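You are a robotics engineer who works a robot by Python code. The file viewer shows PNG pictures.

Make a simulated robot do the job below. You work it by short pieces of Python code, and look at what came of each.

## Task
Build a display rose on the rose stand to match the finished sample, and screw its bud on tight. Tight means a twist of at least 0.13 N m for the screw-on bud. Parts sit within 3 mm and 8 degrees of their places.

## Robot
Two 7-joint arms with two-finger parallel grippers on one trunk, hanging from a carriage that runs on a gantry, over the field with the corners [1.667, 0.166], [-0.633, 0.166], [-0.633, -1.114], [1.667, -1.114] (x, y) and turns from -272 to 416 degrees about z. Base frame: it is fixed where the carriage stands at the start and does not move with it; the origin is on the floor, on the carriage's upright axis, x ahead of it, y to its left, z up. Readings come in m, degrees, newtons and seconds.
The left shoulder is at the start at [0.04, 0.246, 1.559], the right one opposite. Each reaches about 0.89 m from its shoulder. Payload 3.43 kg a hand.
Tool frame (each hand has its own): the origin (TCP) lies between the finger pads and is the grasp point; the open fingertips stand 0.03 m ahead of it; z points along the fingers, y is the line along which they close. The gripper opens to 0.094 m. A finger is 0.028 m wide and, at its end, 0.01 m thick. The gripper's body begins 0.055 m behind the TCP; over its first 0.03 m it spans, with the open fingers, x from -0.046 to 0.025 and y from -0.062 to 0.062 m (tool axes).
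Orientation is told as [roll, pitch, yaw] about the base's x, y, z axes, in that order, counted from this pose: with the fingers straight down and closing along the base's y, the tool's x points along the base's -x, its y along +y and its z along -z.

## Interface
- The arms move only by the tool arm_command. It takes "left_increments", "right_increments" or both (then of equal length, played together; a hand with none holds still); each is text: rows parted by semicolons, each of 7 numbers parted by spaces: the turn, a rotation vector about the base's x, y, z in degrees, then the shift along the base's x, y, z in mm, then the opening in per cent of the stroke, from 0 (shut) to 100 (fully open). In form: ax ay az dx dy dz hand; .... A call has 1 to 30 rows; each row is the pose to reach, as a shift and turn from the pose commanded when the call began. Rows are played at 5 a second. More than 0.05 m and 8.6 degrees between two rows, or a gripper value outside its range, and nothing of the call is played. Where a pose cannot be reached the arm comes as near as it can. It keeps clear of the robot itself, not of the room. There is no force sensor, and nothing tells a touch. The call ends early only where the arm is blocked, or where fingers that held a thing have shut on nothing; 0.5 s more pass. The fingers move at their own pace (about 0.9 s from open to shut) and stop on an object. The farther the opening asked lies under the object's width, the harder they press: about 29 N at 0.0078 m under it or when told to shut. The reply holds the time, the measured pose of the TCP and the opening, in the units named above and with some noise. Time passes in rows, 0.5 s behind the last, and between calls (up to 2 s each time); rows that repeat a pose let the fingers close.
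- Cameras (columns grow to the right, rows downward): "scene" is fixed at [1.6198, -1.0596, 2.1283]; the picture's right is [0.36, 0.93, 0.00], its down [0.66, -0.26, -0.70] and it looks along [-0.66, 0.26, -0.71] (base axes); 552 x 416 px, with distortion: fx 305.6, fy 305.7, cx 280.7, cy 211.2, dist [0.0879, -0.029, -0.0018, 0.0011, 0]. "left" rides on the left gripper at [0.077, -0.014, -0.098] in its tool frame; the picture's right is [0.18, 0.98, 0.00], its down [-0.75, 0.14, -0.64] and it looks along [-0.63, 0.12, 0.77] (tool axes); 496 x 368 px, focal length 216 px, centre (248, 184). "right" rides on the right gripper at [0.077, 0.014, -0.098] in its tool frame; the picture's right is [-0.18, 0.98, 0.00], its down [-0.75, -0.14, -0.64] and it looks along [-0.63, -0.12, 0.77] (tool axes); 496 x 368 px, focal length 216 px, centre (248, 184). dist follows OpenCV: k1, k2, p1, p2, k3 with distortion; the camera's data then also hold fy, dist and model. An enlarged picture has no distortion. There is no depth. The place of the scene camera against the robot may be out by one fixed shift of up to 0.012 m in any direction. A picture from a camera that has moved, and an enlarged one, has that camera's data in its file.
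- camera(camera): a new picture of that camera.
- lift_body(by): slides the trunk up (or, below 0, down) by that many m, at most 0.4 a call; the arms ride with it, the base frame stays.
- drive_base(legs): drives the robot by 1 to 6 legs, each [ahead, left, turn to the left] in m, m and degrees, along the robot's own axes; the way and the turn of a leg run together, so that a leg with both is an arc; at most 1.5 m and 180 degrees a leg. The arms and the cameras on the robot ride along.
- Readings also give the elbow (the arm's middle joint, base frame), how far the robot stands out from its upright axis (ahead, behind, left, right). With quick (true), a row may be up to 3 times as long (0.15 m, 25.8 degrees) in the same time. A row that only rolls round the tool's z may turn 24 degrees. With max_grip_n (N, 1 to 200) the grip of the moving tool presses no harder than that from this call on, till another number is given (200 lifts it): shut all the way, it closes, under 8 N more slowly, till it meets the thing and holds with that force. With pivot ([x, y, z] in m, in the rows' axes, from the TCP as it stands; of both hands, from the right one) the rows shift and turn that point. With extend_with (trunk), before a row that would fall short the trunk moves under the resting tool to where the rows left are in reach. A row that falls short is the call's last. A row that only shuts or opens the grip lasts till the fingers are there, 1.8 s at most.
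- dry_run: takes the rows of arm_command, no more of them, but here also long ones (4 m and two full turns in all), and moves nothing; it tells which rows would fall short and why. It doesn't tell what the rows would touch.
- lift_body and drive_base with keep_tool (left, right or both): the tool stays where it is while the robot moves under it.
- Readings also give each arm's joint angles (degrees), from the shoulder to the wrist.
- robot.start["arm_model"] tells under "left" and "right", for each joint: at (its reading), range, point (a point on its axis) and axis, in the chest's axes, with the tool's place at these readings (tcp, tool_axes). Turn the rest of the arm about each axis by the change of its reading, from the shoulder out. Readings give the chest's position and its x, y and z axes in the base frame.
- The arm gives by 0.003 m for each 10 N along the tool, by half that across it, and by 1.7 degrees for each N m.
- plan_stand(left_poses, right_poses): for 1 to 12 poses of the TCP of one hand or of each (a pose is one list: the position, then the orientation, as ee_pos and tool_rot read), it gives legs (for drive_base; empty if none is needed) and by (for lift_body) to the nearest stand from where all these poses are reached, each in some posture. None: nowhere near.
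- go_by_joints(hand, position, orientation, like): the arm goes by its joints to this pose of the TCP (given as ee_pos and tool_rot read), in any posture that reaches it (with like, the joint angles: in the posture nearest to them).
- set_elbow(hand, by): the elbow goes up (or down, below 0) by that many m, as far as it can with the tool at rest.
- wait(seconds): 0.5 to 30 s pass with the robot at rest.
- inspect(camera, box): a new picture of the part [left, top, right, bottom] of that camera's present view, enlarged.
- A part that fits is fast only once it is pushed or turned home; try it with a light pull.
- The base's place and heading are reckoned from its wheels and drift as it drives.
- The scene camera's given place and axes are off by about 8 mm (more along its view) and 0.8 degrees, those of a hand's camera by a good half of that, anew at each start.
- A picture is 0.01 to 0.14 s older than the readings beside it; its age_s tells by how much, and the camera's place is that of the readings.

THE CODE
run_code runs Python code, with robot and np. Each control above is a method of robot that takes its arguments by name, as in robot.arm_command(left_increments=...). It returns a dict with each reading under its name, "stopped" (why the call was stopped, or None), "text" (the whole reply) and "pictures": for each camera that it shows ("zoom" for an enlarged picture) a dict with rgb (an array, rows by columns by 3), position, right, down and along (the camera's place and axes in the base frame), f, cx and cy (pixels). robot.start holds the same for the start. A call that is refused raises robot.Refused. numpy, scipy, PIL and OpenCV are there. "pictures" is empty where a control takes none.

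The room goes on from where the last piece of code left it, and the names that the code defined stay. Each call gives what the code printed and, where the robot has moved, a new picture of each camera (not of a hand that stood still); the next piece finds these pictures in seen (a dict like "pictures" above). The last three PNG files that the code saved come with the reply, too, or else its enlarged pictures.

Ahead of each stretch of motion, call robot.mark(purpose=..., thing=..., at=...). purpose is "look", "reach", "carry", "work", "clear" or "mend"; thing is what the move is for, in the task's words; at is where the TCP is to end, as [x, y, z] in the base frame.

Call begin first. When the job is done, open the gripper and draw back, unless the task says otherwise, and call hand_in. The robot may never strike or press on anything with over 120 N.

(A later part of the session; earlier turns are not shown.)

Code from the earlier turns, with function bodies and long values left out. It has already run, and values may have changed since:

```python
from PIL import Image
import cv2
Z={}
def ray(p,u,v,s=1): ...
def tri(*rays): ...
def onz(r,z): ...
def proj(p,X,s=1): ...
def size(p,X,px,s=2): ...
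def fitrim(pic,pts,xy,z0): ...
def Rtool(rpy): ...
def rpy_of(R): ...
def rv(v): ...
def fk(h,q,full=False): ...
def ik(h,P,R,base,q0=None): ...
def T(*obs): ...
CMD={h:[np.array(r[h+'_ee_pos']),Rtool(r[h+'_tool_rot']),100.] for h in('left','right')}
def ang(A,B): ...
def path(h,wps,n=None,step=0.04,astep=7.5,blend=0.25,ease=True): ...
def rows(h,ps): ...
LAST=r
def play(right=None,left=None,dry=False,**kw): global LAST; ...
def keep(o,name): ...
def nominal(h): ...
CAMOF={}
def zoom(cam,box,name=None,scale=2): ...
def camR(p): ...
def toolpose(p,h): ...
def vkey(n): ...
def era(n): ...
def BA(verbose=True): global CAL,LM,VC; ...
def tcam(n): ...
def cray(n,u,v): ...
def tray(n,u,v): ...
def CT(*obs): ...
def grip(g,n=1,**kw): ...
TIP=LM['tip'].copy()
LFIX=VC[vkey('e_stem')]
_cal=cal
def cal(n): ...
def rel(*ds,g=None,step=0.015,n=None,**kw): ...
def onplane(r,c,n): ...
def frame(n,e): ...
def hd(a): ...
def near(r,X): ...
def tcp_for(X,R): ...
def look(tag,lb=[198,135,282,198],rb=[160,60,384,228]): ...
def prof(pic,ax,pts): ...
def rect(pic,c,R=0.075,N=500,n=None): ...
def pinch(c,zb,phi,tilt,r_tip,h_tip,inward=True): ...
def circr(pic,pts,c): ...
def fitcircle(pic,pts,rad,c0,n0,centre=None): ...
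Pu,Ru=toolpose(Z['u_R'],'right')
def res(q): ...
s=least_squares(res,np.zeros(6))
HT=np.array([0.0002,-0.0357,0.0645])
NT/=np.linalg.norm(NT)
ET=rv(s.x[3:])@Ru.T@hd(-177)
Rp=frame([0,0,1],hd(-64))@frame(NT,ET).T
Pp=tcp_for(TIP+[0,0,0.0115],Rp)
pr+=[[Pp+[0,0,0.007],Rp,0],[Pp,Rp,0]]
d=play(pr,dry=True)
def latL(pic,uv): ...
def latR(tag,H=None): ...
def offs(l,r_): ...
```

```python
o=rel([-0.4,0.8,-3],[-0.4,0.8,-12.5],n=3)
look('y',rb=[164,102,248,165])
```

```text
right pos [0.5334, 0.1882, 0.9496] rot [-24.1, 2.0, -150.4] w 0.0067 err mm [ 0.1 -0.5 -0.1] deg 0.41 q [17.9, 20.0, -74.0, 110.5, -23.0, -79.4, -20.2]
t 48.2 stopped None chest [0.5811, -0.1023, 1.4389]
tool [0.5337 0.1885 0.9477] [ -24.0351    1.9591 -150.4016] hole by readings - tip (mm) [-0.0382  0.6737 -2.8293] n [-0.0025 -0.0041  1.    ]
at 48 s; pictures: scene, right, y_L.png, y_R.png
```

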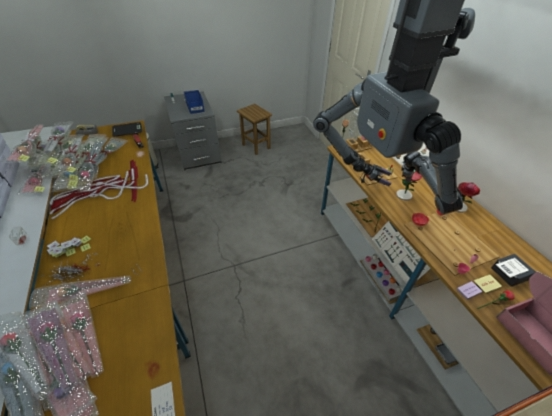

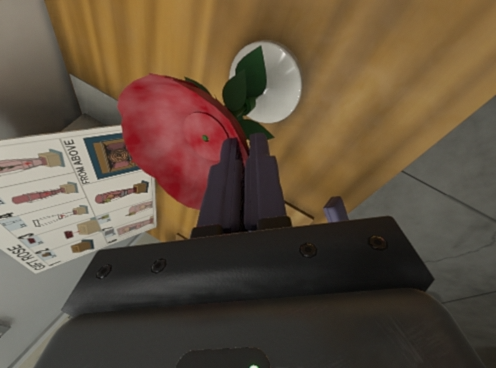

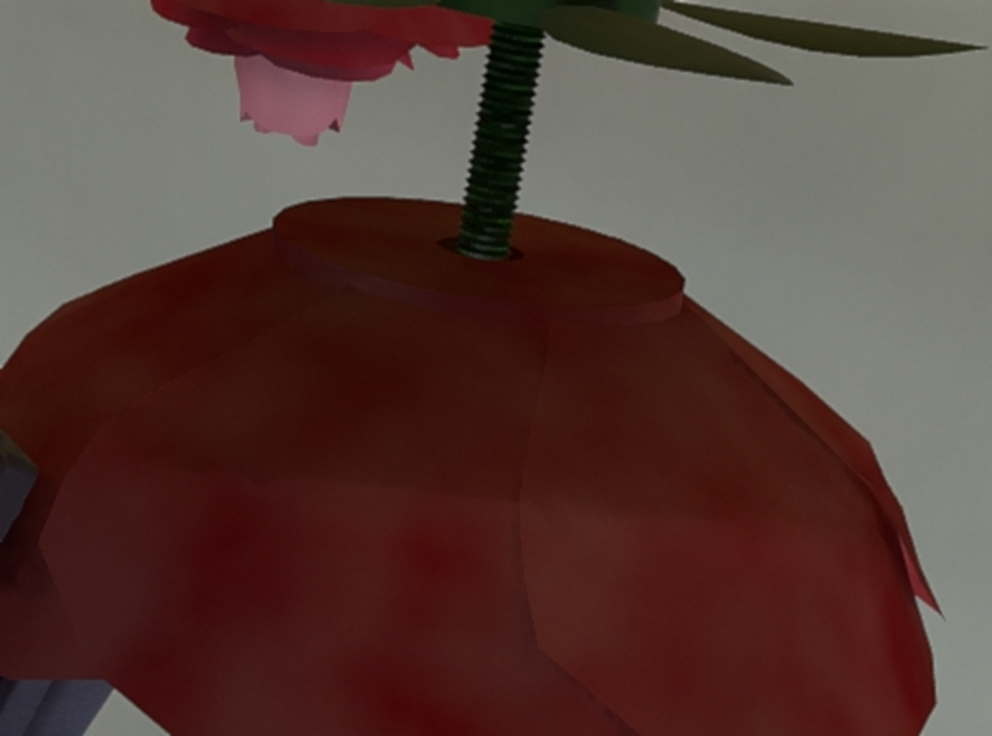

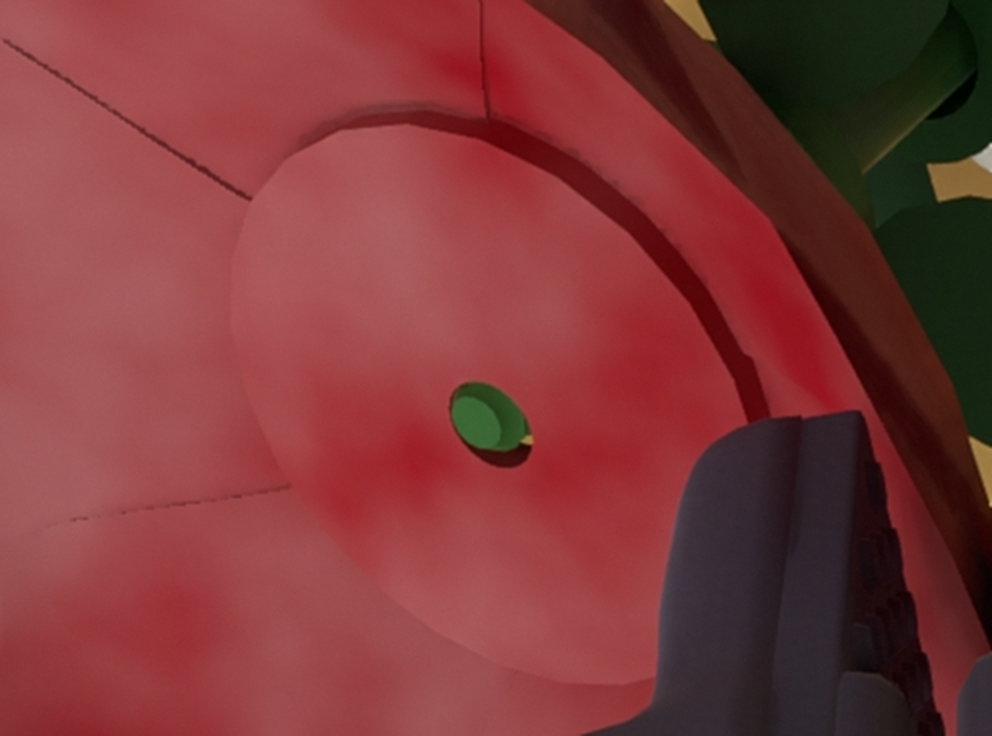

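```python
o=rel([-0.3,0.5,-25.5],step=0.01)
look('z',lb=[196,95,292,167],rb=[110,70,310,220])
```

```text
right pos [0.5334, 0.1883, 0.9235] rot [-24.1, 2.0, -150.4] w 0.007 err mm [ 0.4 -0.9 -0.7] deg 0.41 q [21.5, 20.5, -79.8, 106.6, -19.5, -75.4, -18.4]
t 49.3 stopped None chest [0.581, -0.1023, 1.4389]
tool [0.5333 0.1887 0.9231] [ -24.0625    1.8439 -150.4812] hole by readings - tip (mm) [ -0.5127   0.8605 -27.4305] n [-0.0005 -0.0036  1.    ]
at 49 s; pictures: scene, right, z_L.png, z_R.png
```

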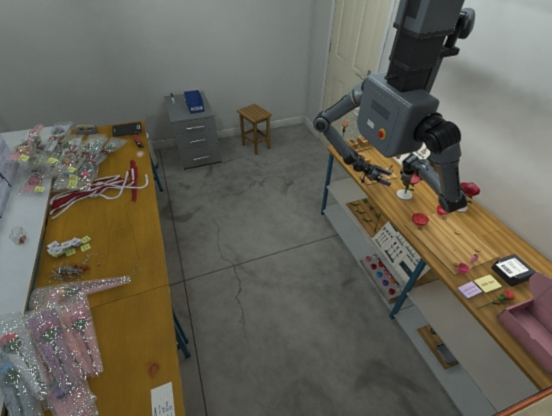

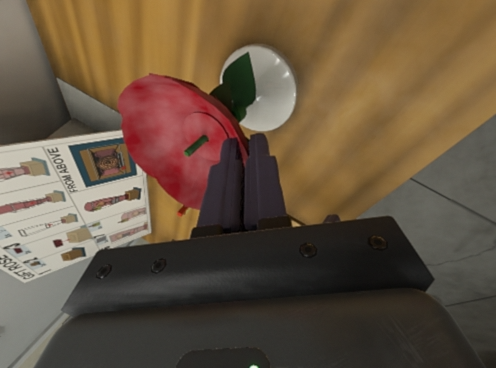

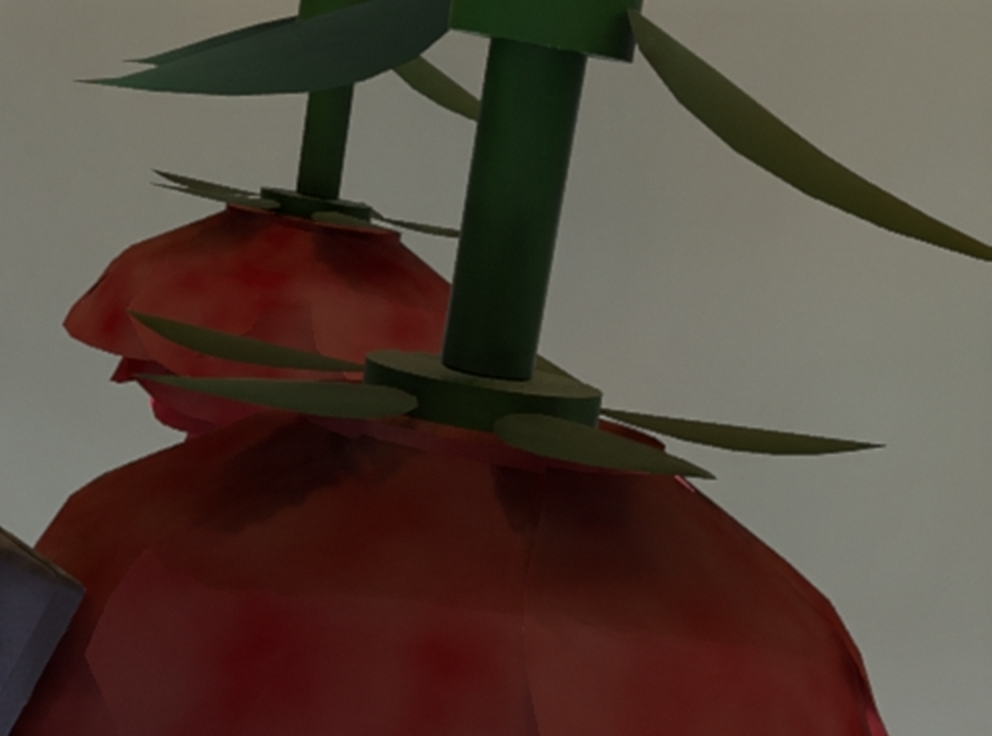

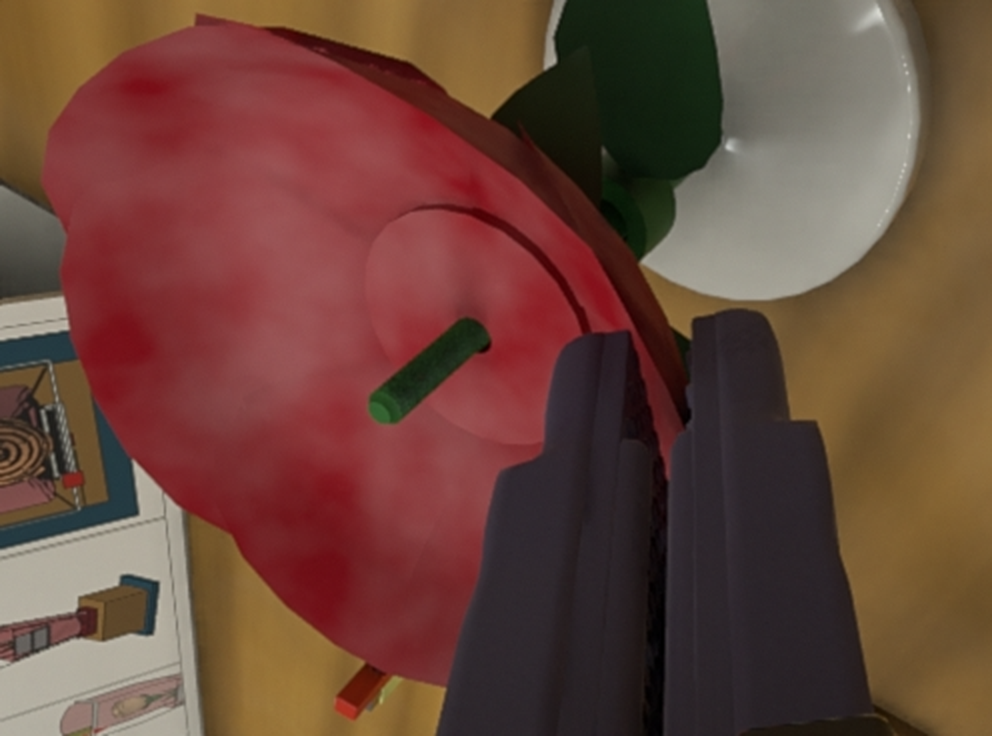

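```python
P,R,_=CMD['right']
Pg,Rg=pinch(LM['h2'],0.7683,-86,17,0.038,0.028,False)
Pp,Rp=pinch(TIP,0.8795,-106,15,0.038,0.028,False)
W=[(P-R[:,2]*0.04,R,22),(P-R[:,2]*0.045+[0.06,-0.01,0],R,22),(Pg-Rg[:,2]*0.07,Rg,22),(Pg-Rg[:,2]*0.035,Rg,22)]
d=play([list(w) for w in W+[(Pg,Rg,24),(Pg+[0,0,0.05],Rg,24),(Pp+[0.1,0,0.06],Rp,24),(Pp,Rp,24)]],dry=True)
if 'every row' in d['text']:
    robot.mark(purpose='clear',thing='largest petal cup',at=list(W[0][0]))
    o=grip(22)
    robot.mark(purpose='reach',thing='second petal cup',at=list(Pg))
    o=play(path('right',W))
```

```text
every row is in reach
right pos [0.5336, 0.1883, 0.9234] rot [-24.1, 1.9, -150.4] w 0.0208 err mm [ 0.6 -0.9 -0.8] deg 0.35 q [21.5, 20.5, -79.8, 106.6, -19.5, -75.4, -18.4]
t 50.2 stopped None chest [0.5811, -0.1024, 1.4389]
right pos [0.7489, 0.0978, 0.8577] rot [-17.2, -0.1, -175.3] w 0.0208 err mm [-0.3 -1.4 -0.3] deg 0.73 q [25.4, 50.0, -103.1, 117.0, 4.8, -64.9, -0.7]
t 52.5 stopped None chest [0.5811, -0.1024, 1.4389]
at 52 s; pictures: scene, right
```

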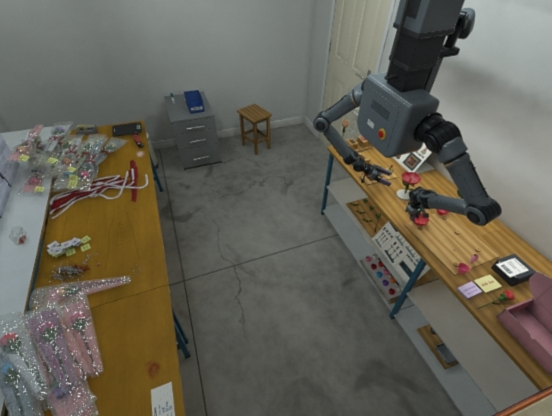

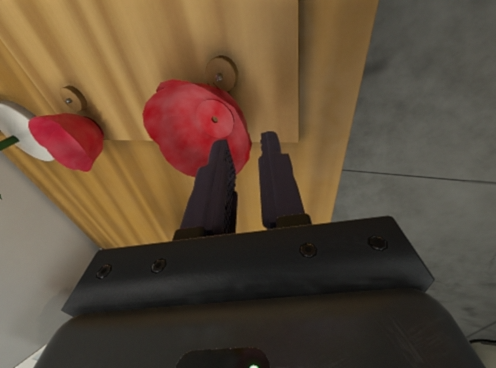

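```python
zoom('left',[165,75,325,195],'A_L',2)
zoom('right',[130,65,330,215],'A_R',2)
def cal(n):
    if CAMOF[n]=='left' and n[:2] not in('l_','a_','b_','c_','d_'):
        p=dict(Z[n]);P,R=LFIX;p.update(position=P,right=R[:,0],down=R[:,1],along=R[:,2]);return p
    return _cal(n)
print(proj(cal('A_R'),LM['h2'],2))
Image.fromarray(rect('A_R',np.r_[LM['h2'][:2],.808],.06,700)).save('rect.png')
```

```text
[424.9953 273.4133]
at 52 s; pictures: A_L.png, A_R.png, rect.png
```

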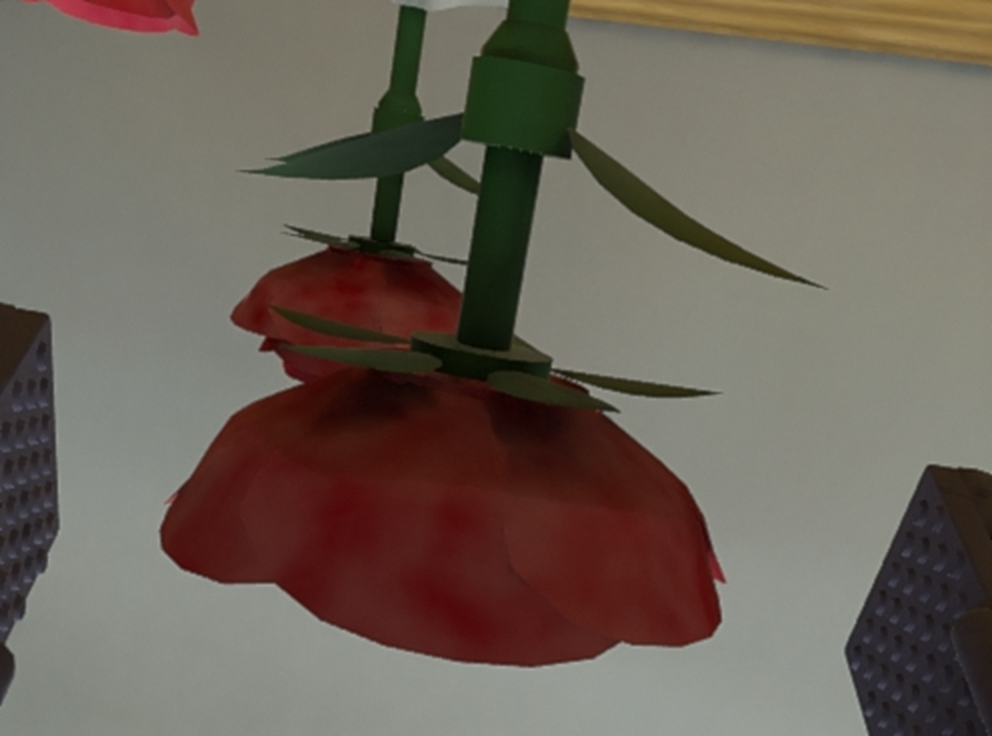

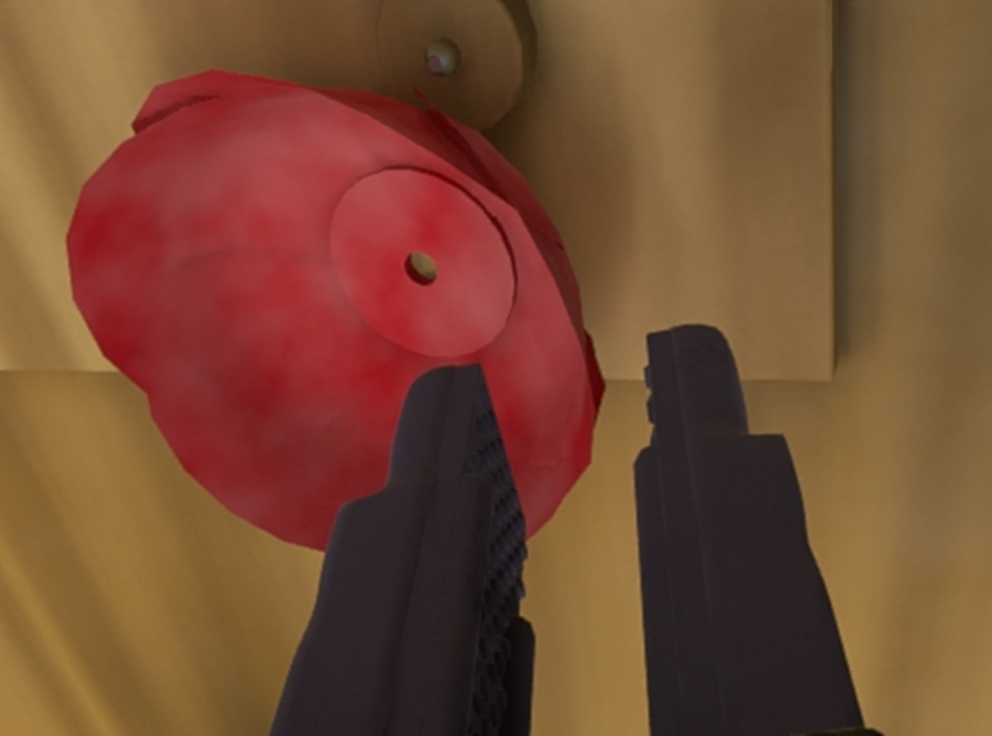

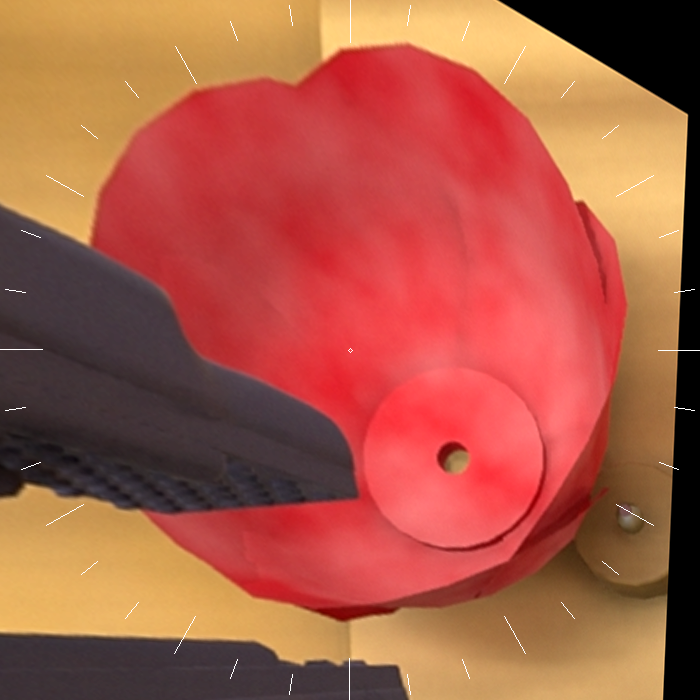

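```python
h2=onz(cray('A_R',421,268),0.7732);print(h2,LM['h2'])
Pg,Rg=pinch((h2+LM['h2'])/2,0.7683,-86,17,0.038,0.028,False)
o=play(path('right',[(Pg+[0,0.0005,0.0005],Rg,17)],step=0.016))
zoom('right',[130,65,330,215],'B_R',2)
o=grip(0,max_grip_n=15)
zoom('right',[130,65,330,215],'C_R',2)
if o['right_width']>0.002:
    robot.mark(purpose='carry',thing='second petal cup',at=list(Pp))
    o=rel([-2,1,20],[-15,5,55],step=0.025)
    zoom('right',[130,65,330,215],'D_R',2)
```

```text
[0.7461 0.1568 0.7732] [0.7452 0.1559 0.7737]
right pos [0.749, 0.1093, 0.824] rot [-17.1, -0.1, -176.0] w 0.0177 err mm [ 0.1 -1.  -1. ] deg 0.14 q [24.1, 47.0, -101.3, 109.8, 3.3, -61.0, 0.5]
t 53.8 stopped None chest [0.581, -0.1024, 1.4389]
right pos [0.7489, 0.1095, 0.8241] rot [-17.1, -0.1, -176.0] w 0.0055 err mm [ 0.  -0.8 -0.9] deg 0.14 q [24.1, 47.0, -101.4, 109.8, 3.4, -61.0, 0.5]
t 54.9 stopped None chest [0.581, -0.1023, 1.4389]
right pos [0.7343, 0.1153, 0.8805] rot [-16.9, 0.4, -175.9] w 0.0056 err mm [ 0.4 -0.   0.5] deg 0.42 q [21.4, 49.2, -91.8, 119.5, -8.5, -69.0, 4.7]
t 56.2 stopped None chest [0.5811, -0.1024, 1.4389]
at 56 s; pictures: scene, right, B_R.png, C_R.png, D_R.png
```

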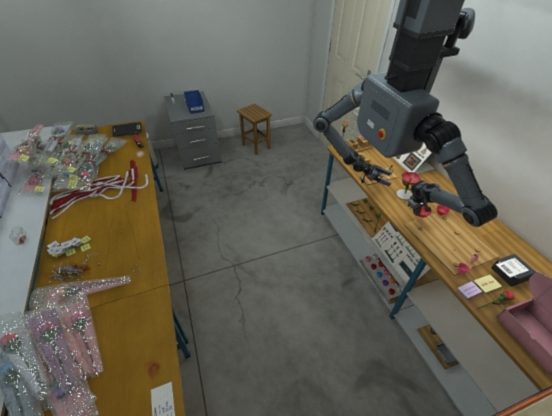

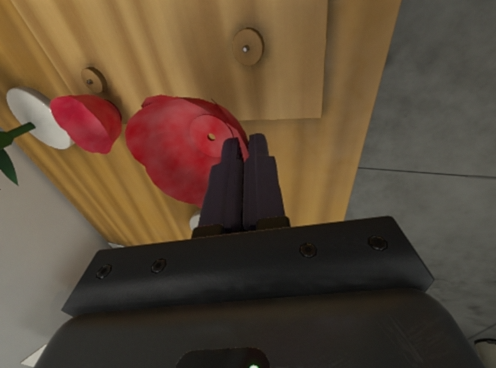

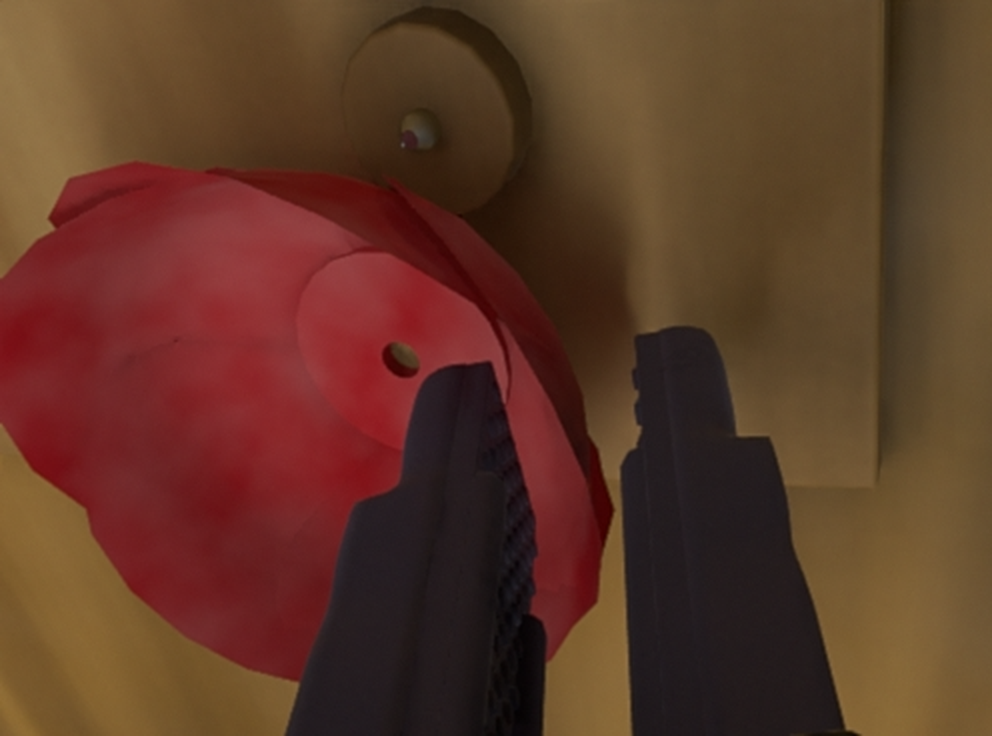

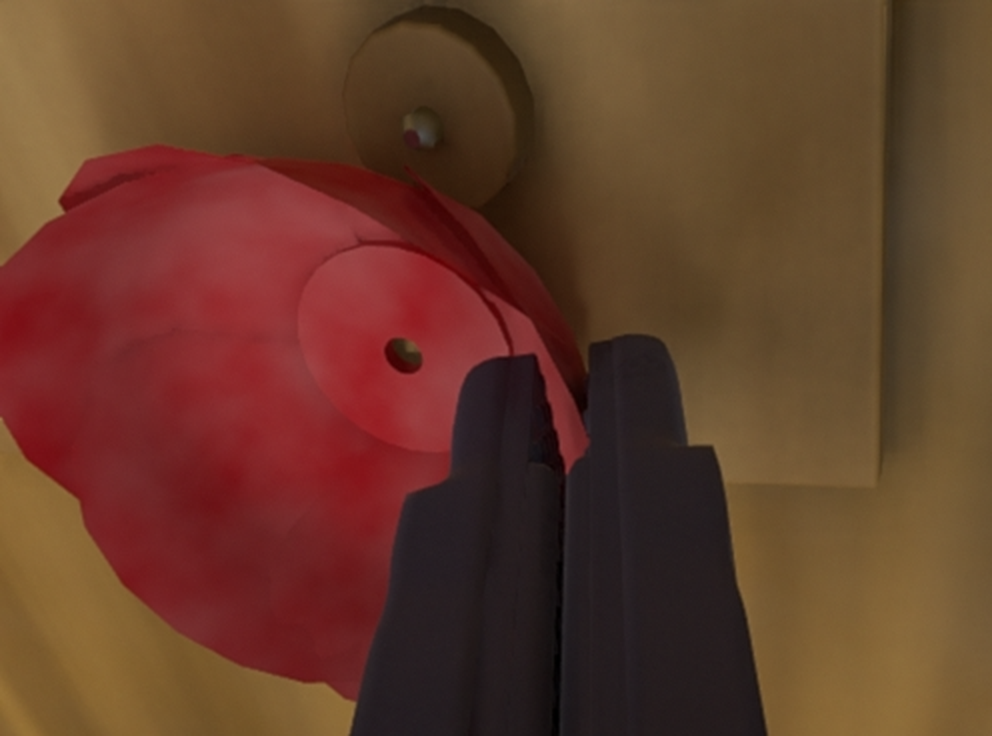

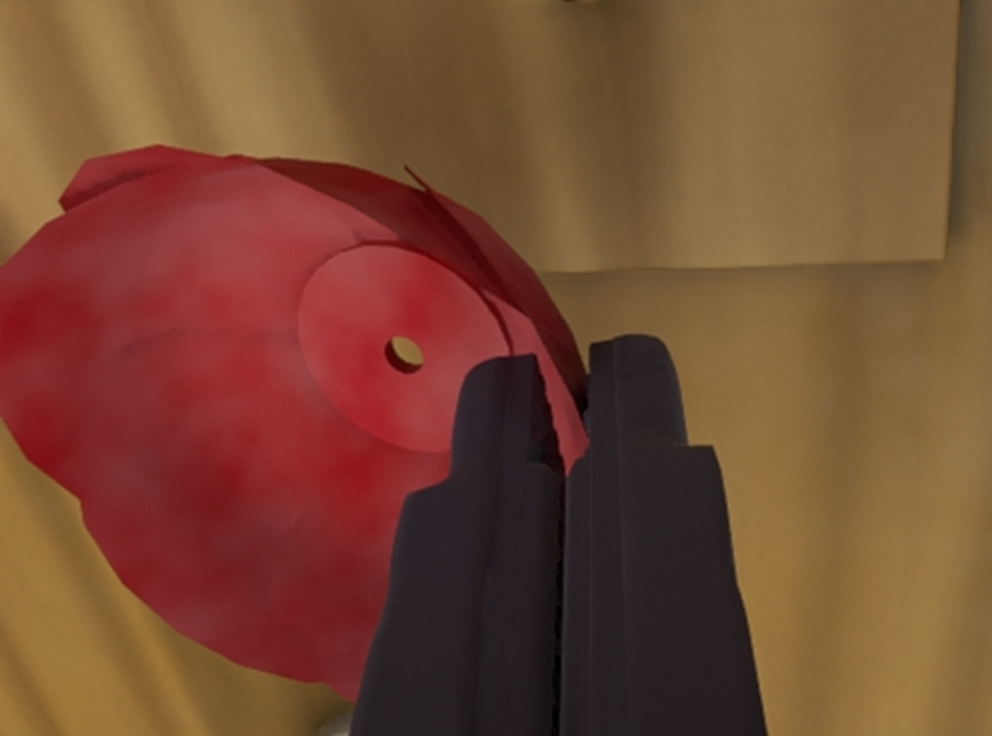

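```python
zoom('right',[170,104,254,167],'D_R2',2)
zoom('right',[38,88,134,160],'D_c3',2)
zoom('left',[0,30,160,150],'D_L',2)
LM['h2']=onz(cray('A_R',421,268),0.7732)
rr=circr('A_R',[(331,230),(400,168),(470,195),(514,280),(445,357),(365,320)],LM['h2']);print(rr,rr.mean())
```

```text
[0.0191 0.0194 0.0196 0.0192 0.0195 0.0195] 0.019373956982311213
at 56 s; pictures: D_R2.png, D_c3.png, D_L.png
```

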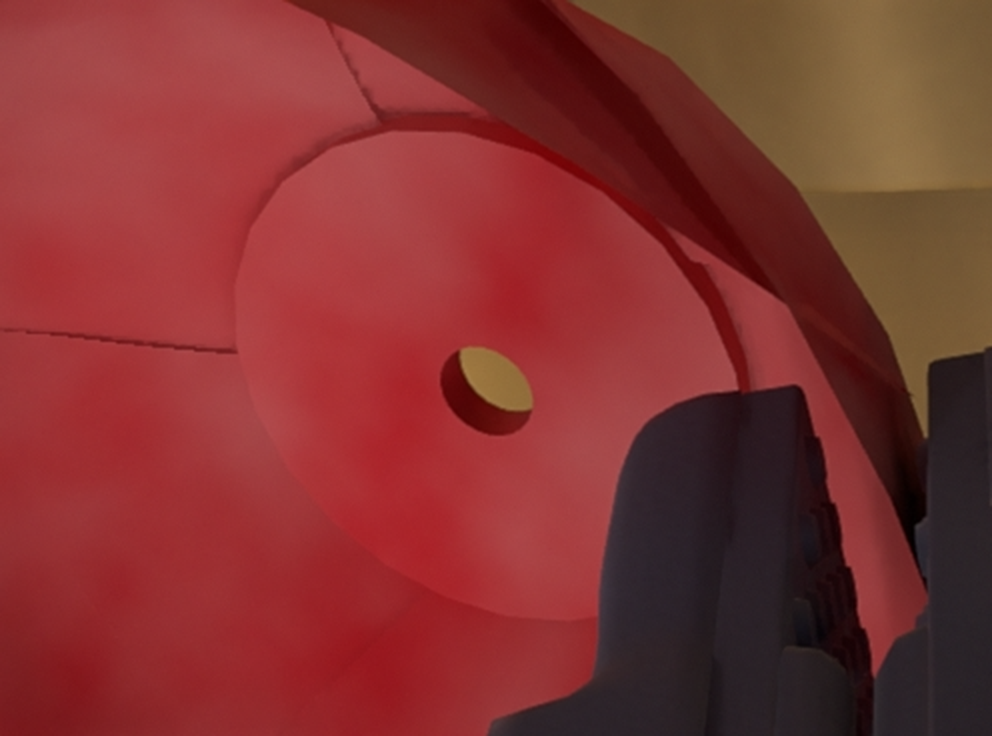

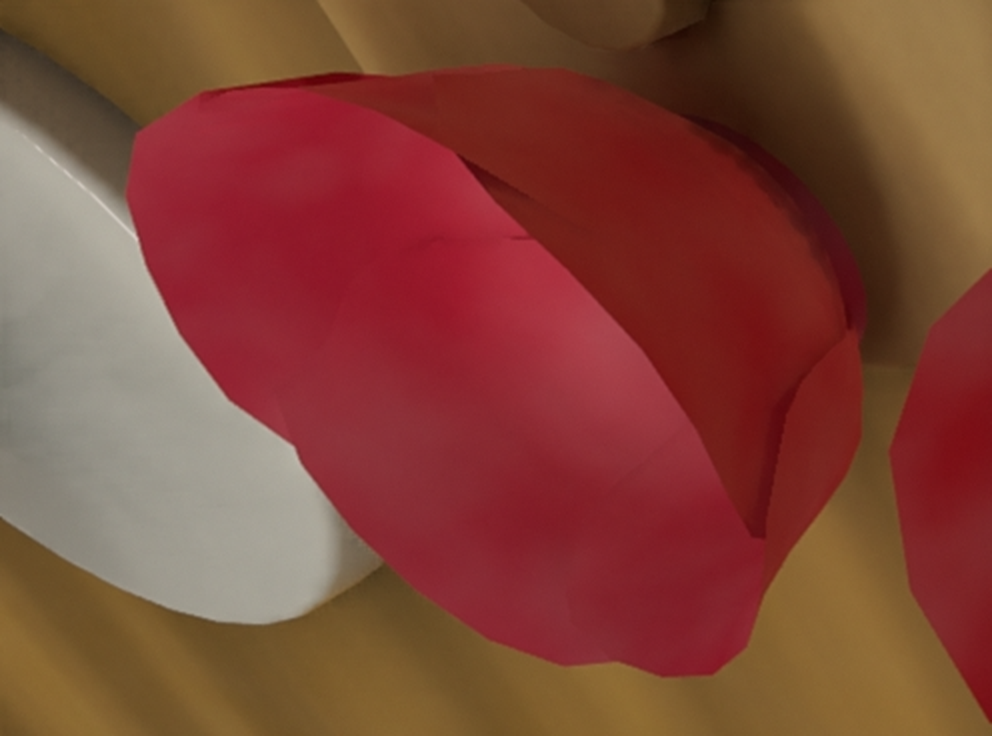

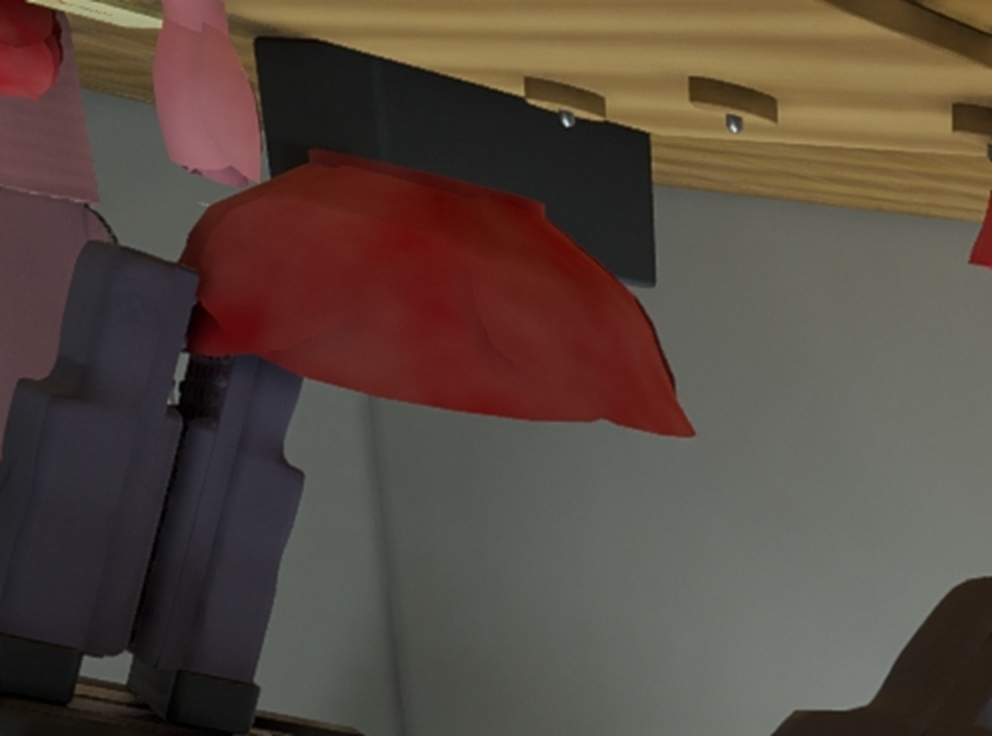

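```python
Pu,Ru=toolpose(Z['B_R'],'right');H0=near(tray('B_R',401,359),Ru.T@(LM['h2']-Pu));n0=Ru.T@[0,0,1];print(H0,n0)
c,n=fitcircle('D_R2',[(235,290),(251,228),(284,179),(332,146),(392,129),(459,133),(531,151),(600,188),(659,240),(707,303),(734,367),(238,355),(575,619),(520,615),(450,595),(325,513),(280,460)],rr.mean(),H0,n0,(487,391));print(c,n,np.degrees(np.arccos(-n[2])))
HT=c;NT=n;ET=-HT+np.array([0,0,0.03]);ET=rv(n*-3)@Ru.T@hd(-86)
a=onplane(tray('B_R',87,508),H0+n0*.031,n0)-H0;b=onplane(tray('D_R',80,499),c+n*.031,n)-c
a0=np.degrees(np.arctan2(*(Ru@a)[[1,0]]));print('notch azimuth',a0);ET=b
Rp=frame([0,0,1],hd(78))@frame(NT,ET).T;Pp=tcp_for(TIP+[0,0,0.032],Rp);print(rpy_of(Rp),Pp)
pr=path('right',[(Pp+[0.125,-0.04,-0.005],Rp,0),(Pp+[0.015,-0.005,0.008],Rp,0),(Pp,Rp,0)])
for p in pr: print(p[0]+p[1]@HT-TIP)
d=play(pr,dry=True)
```

```text
[ 0.0007 -0.0311  0.0621] [ 0.0011 -0.2954 -0.9554]
rms 0.08166619005513488
[ 0.0005 -0.0309  0.0638] [ 0.0066 -0.2599 -0.9656] 15.071663005123915
notch azimuth 105.30526276064016
[-15.067    0.3785 159.418 ] [0.4891 0.1967 0.9918]
[ 0.2136 -0.0718 -0.0663]
[ 0.1912 -0.0631 -0.0426]
[ 0.1687 -0.0548 -0.0188]
[ 0.1461 -0.0469  0.005 ]
[ 0.1214 -0.0389  0.025 ]
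[ 0.0869 -0.0279  0.0315]
[ 0.0514 -0.0166  0.0357]
[ 0.0164 -0.0054  0.0372]
[0.    0.    0.032]
every row is in reach
at 56 s; pictures: scene
```

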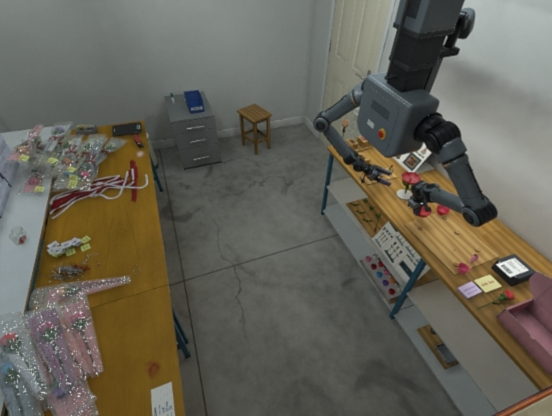

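```python
Rp=frame([0,0,1],hd(81.5))@frame(NT,ET).T;Pp=tcp_for(TIP+[0,0,0.032],Rp)
pr=path('right',[(Pp+[0.125,-0.04,-0.005],Rp,0),(Pp+[0.015,-0.005,0.008],Rp,0),(Pp,Rp,0)])
robot.mark(purpose='carry',thing='second petal cup',at=list(Pp+[0,0,-0.05]))
o=play(pr)
```

```text
right pos [0.4922, 0.1955, 0.9927] rot [-15.0, 0.4, 163.5] w 0.0054 err mm [ 0.4 -0.2  0.9] deg 0.59 q [82.1, -18.8, -119.6, 94.8, -74.2, -20.7, 132.3]
t 59.8 stopped None chest [0.5827, -0.1011, 1.4375]
at 60 s; pictures: scene, right
```

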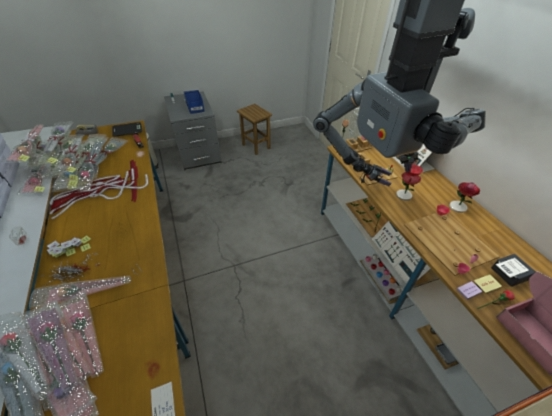

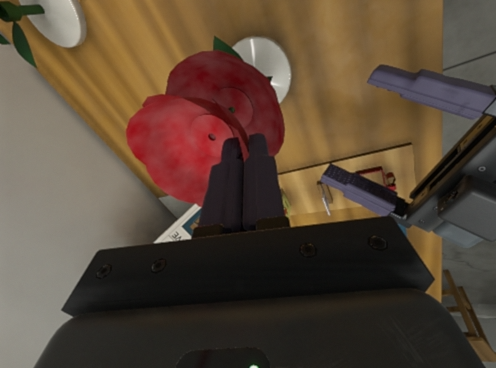

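```python
look('E',lb=[176,140,296,230],rb=[170,104,254,167])
lr=latR('E');print(lr)
```

```text
tool [0.4923 0.1947 0.9913] [-15.0205   0.6005 163.4461] hole by readings - tip (mm) [ 0.3643 -0.9867 31.5008] n [-0.0035  0.0019  1.    ]
base edges -46.47 47.81 hole -0.08
(array([0.9088, 0.4173]), np.float64(-0.7492064825493662))
at 60 s; pictures: E_L.png, E_R.png, E_B.png
```

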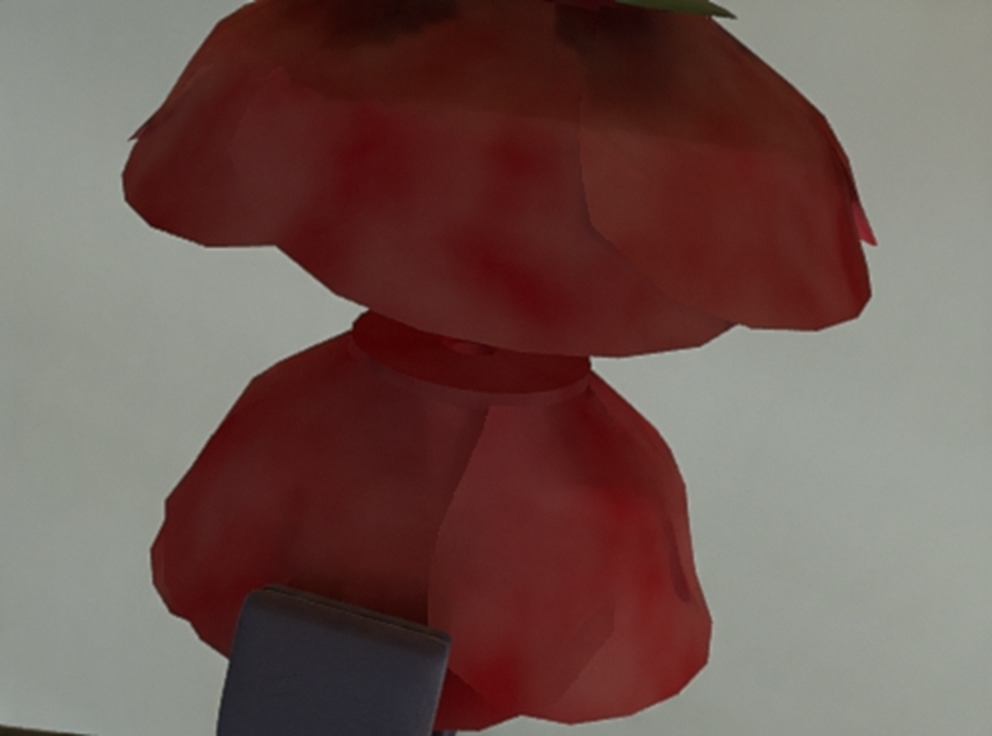

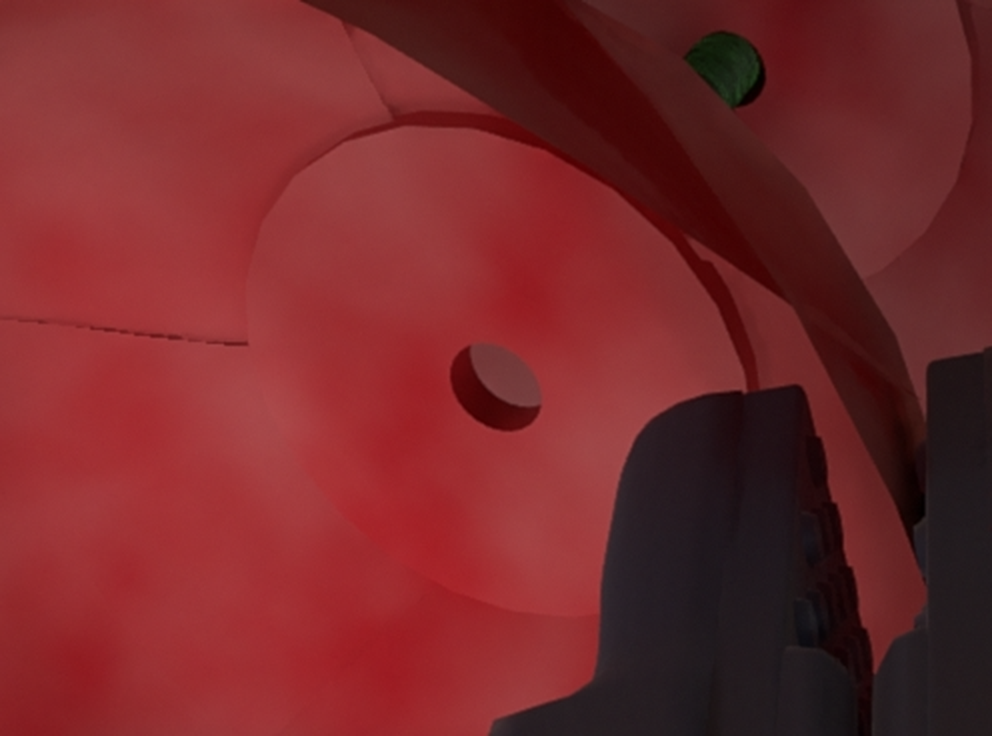

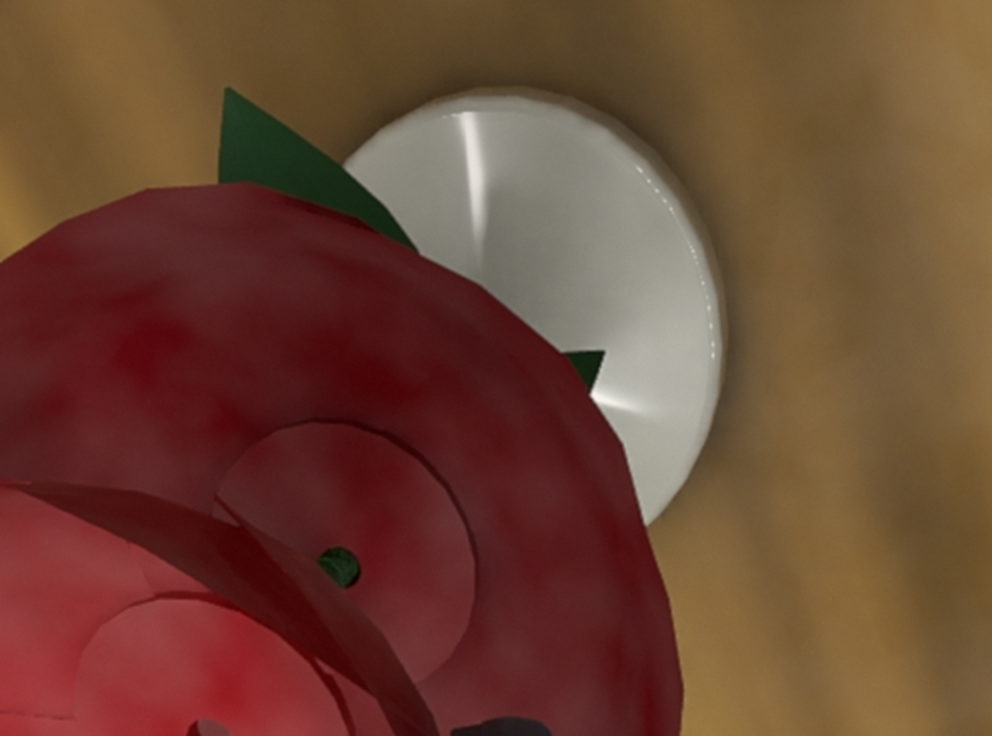

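```python
def shiftL():
    zoom('left',[165,75,325,195],'tmpL',None)
    a=cv2.cvtColor(Z['A_L']['rgb'],cv2.COLOR_RGB2GRAY).astype('f4');b=cv2.cvtColor(Z['tmpL']['rgb'],cv2.COLOR_RGB2GRAY).astype('f4')
    m=np.zeros(a.shape,'u1');m[5:165,215:420]=1
    w=np.eye(2,3,dtype='f4');_,w=cv2.findTransformECC(a,b,w,cv2.MOTION_TRANSLATION,(3,100,1e-6),m,3)
    return w[:,2]/Z['A_L']['f']*240
print('left shift mm',shiftL())
HT=near(tray('E_R',496,387),HT);NT=rv([-1,-0.3,0])@NT;print(HT,NT)
Pt,Rt=toolpose(Z['E_R'],'right')
root=onz(cray('E_R',731,69),0.879);print('root seen - tip',(root-TIP)*1000)
print('hole by right cam',(Pt+Rt@HT-root)*1000)
print(latL('E_L',(471,345)),latL('E_L',((351+590)/2,(333+365)/2)))
P,R,_=CMD['right']
play([[P+[0,0,-.025],R,0],[P+[0,0,-.05],R,0],[P+[0,0,-.05]-R[:,2]*.04,R,0]],dry=True)
print(LAST['right_elbow'])
```

```text
left shift mm [0.1253 0.016 ]
[ 0.0005 -0.0302  0.064 ] [ 0.0117 -0.2768 -0.9609]
root seen - tip [  0.0823   0.3366 -27.199 ]
hole by right cam [ 0.1572 -1.9081 58.3223]
(array([ 0.8498, -0.5272]), np.float64(2.3005116811876727), np.float64(29.544995908110437)) (array([ 0.8498, -0.5272]), np.float64(2.2775124046122217), np.float64(30.218954081788652))
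every row is in reach
[0.695, 0.247, 1.3782]
at 60 s; pictures: scene, tmpL.png
```

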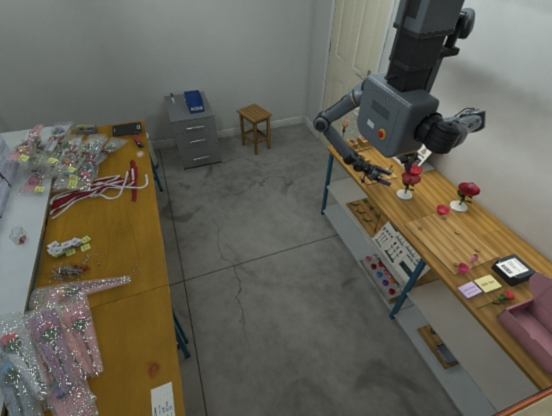

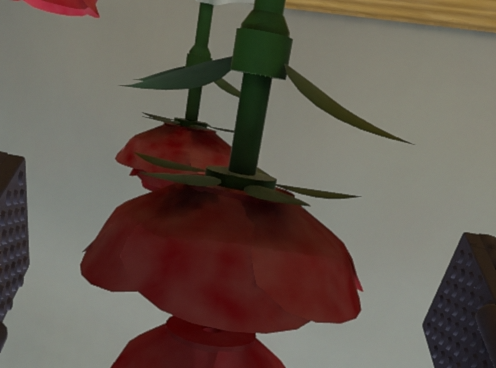

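```python
HT=HT-tray('E_R',496,387)[1]*0.002
o=rel([-0.7,2.8,-12],[-0.7,2.8,-25],n=3)
```

```text
right pos [0.4925, 0.1961, 0.9669] rot [-15.1, 0.4, 163.4] w 0.0054 err mm [ 1.4 -2.4  0.1] deg 0.48 q [79.4, -19.4, -122.2, 91.2, -71.6, -22.1, 129.8]
t 60.9 stopped None chest [0.5827, -0.1011, 1.4375]
at 61 s; pictures: scene, right
```

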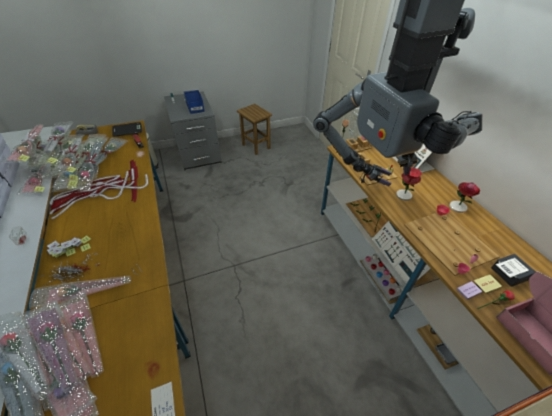

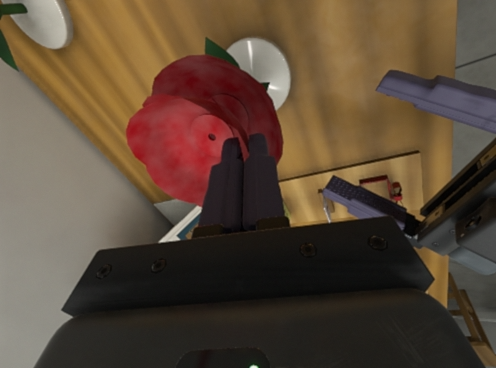

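```python
look('F',lb=[176,140,296,230],rb=[170,104,254,167])
lr=latR('F');print(lr,shiftL())
```

```text
tool [0.4911 0.1965 0.9668] [-15.0908   0.5117 163.4189] hole by readings - tip (mm) [-0.5557 -0.841   8.2108] n [0.0075 0.0156 0.9999]
base edges -47.0 47.73 hole -0.85
(array([0.9103, 0.414 ]), np.float64(-1.2187890812224933)) [0.1459 0.0934]
at 61 s; pictures: F_R.png, F_B.png, tmpL.png
```

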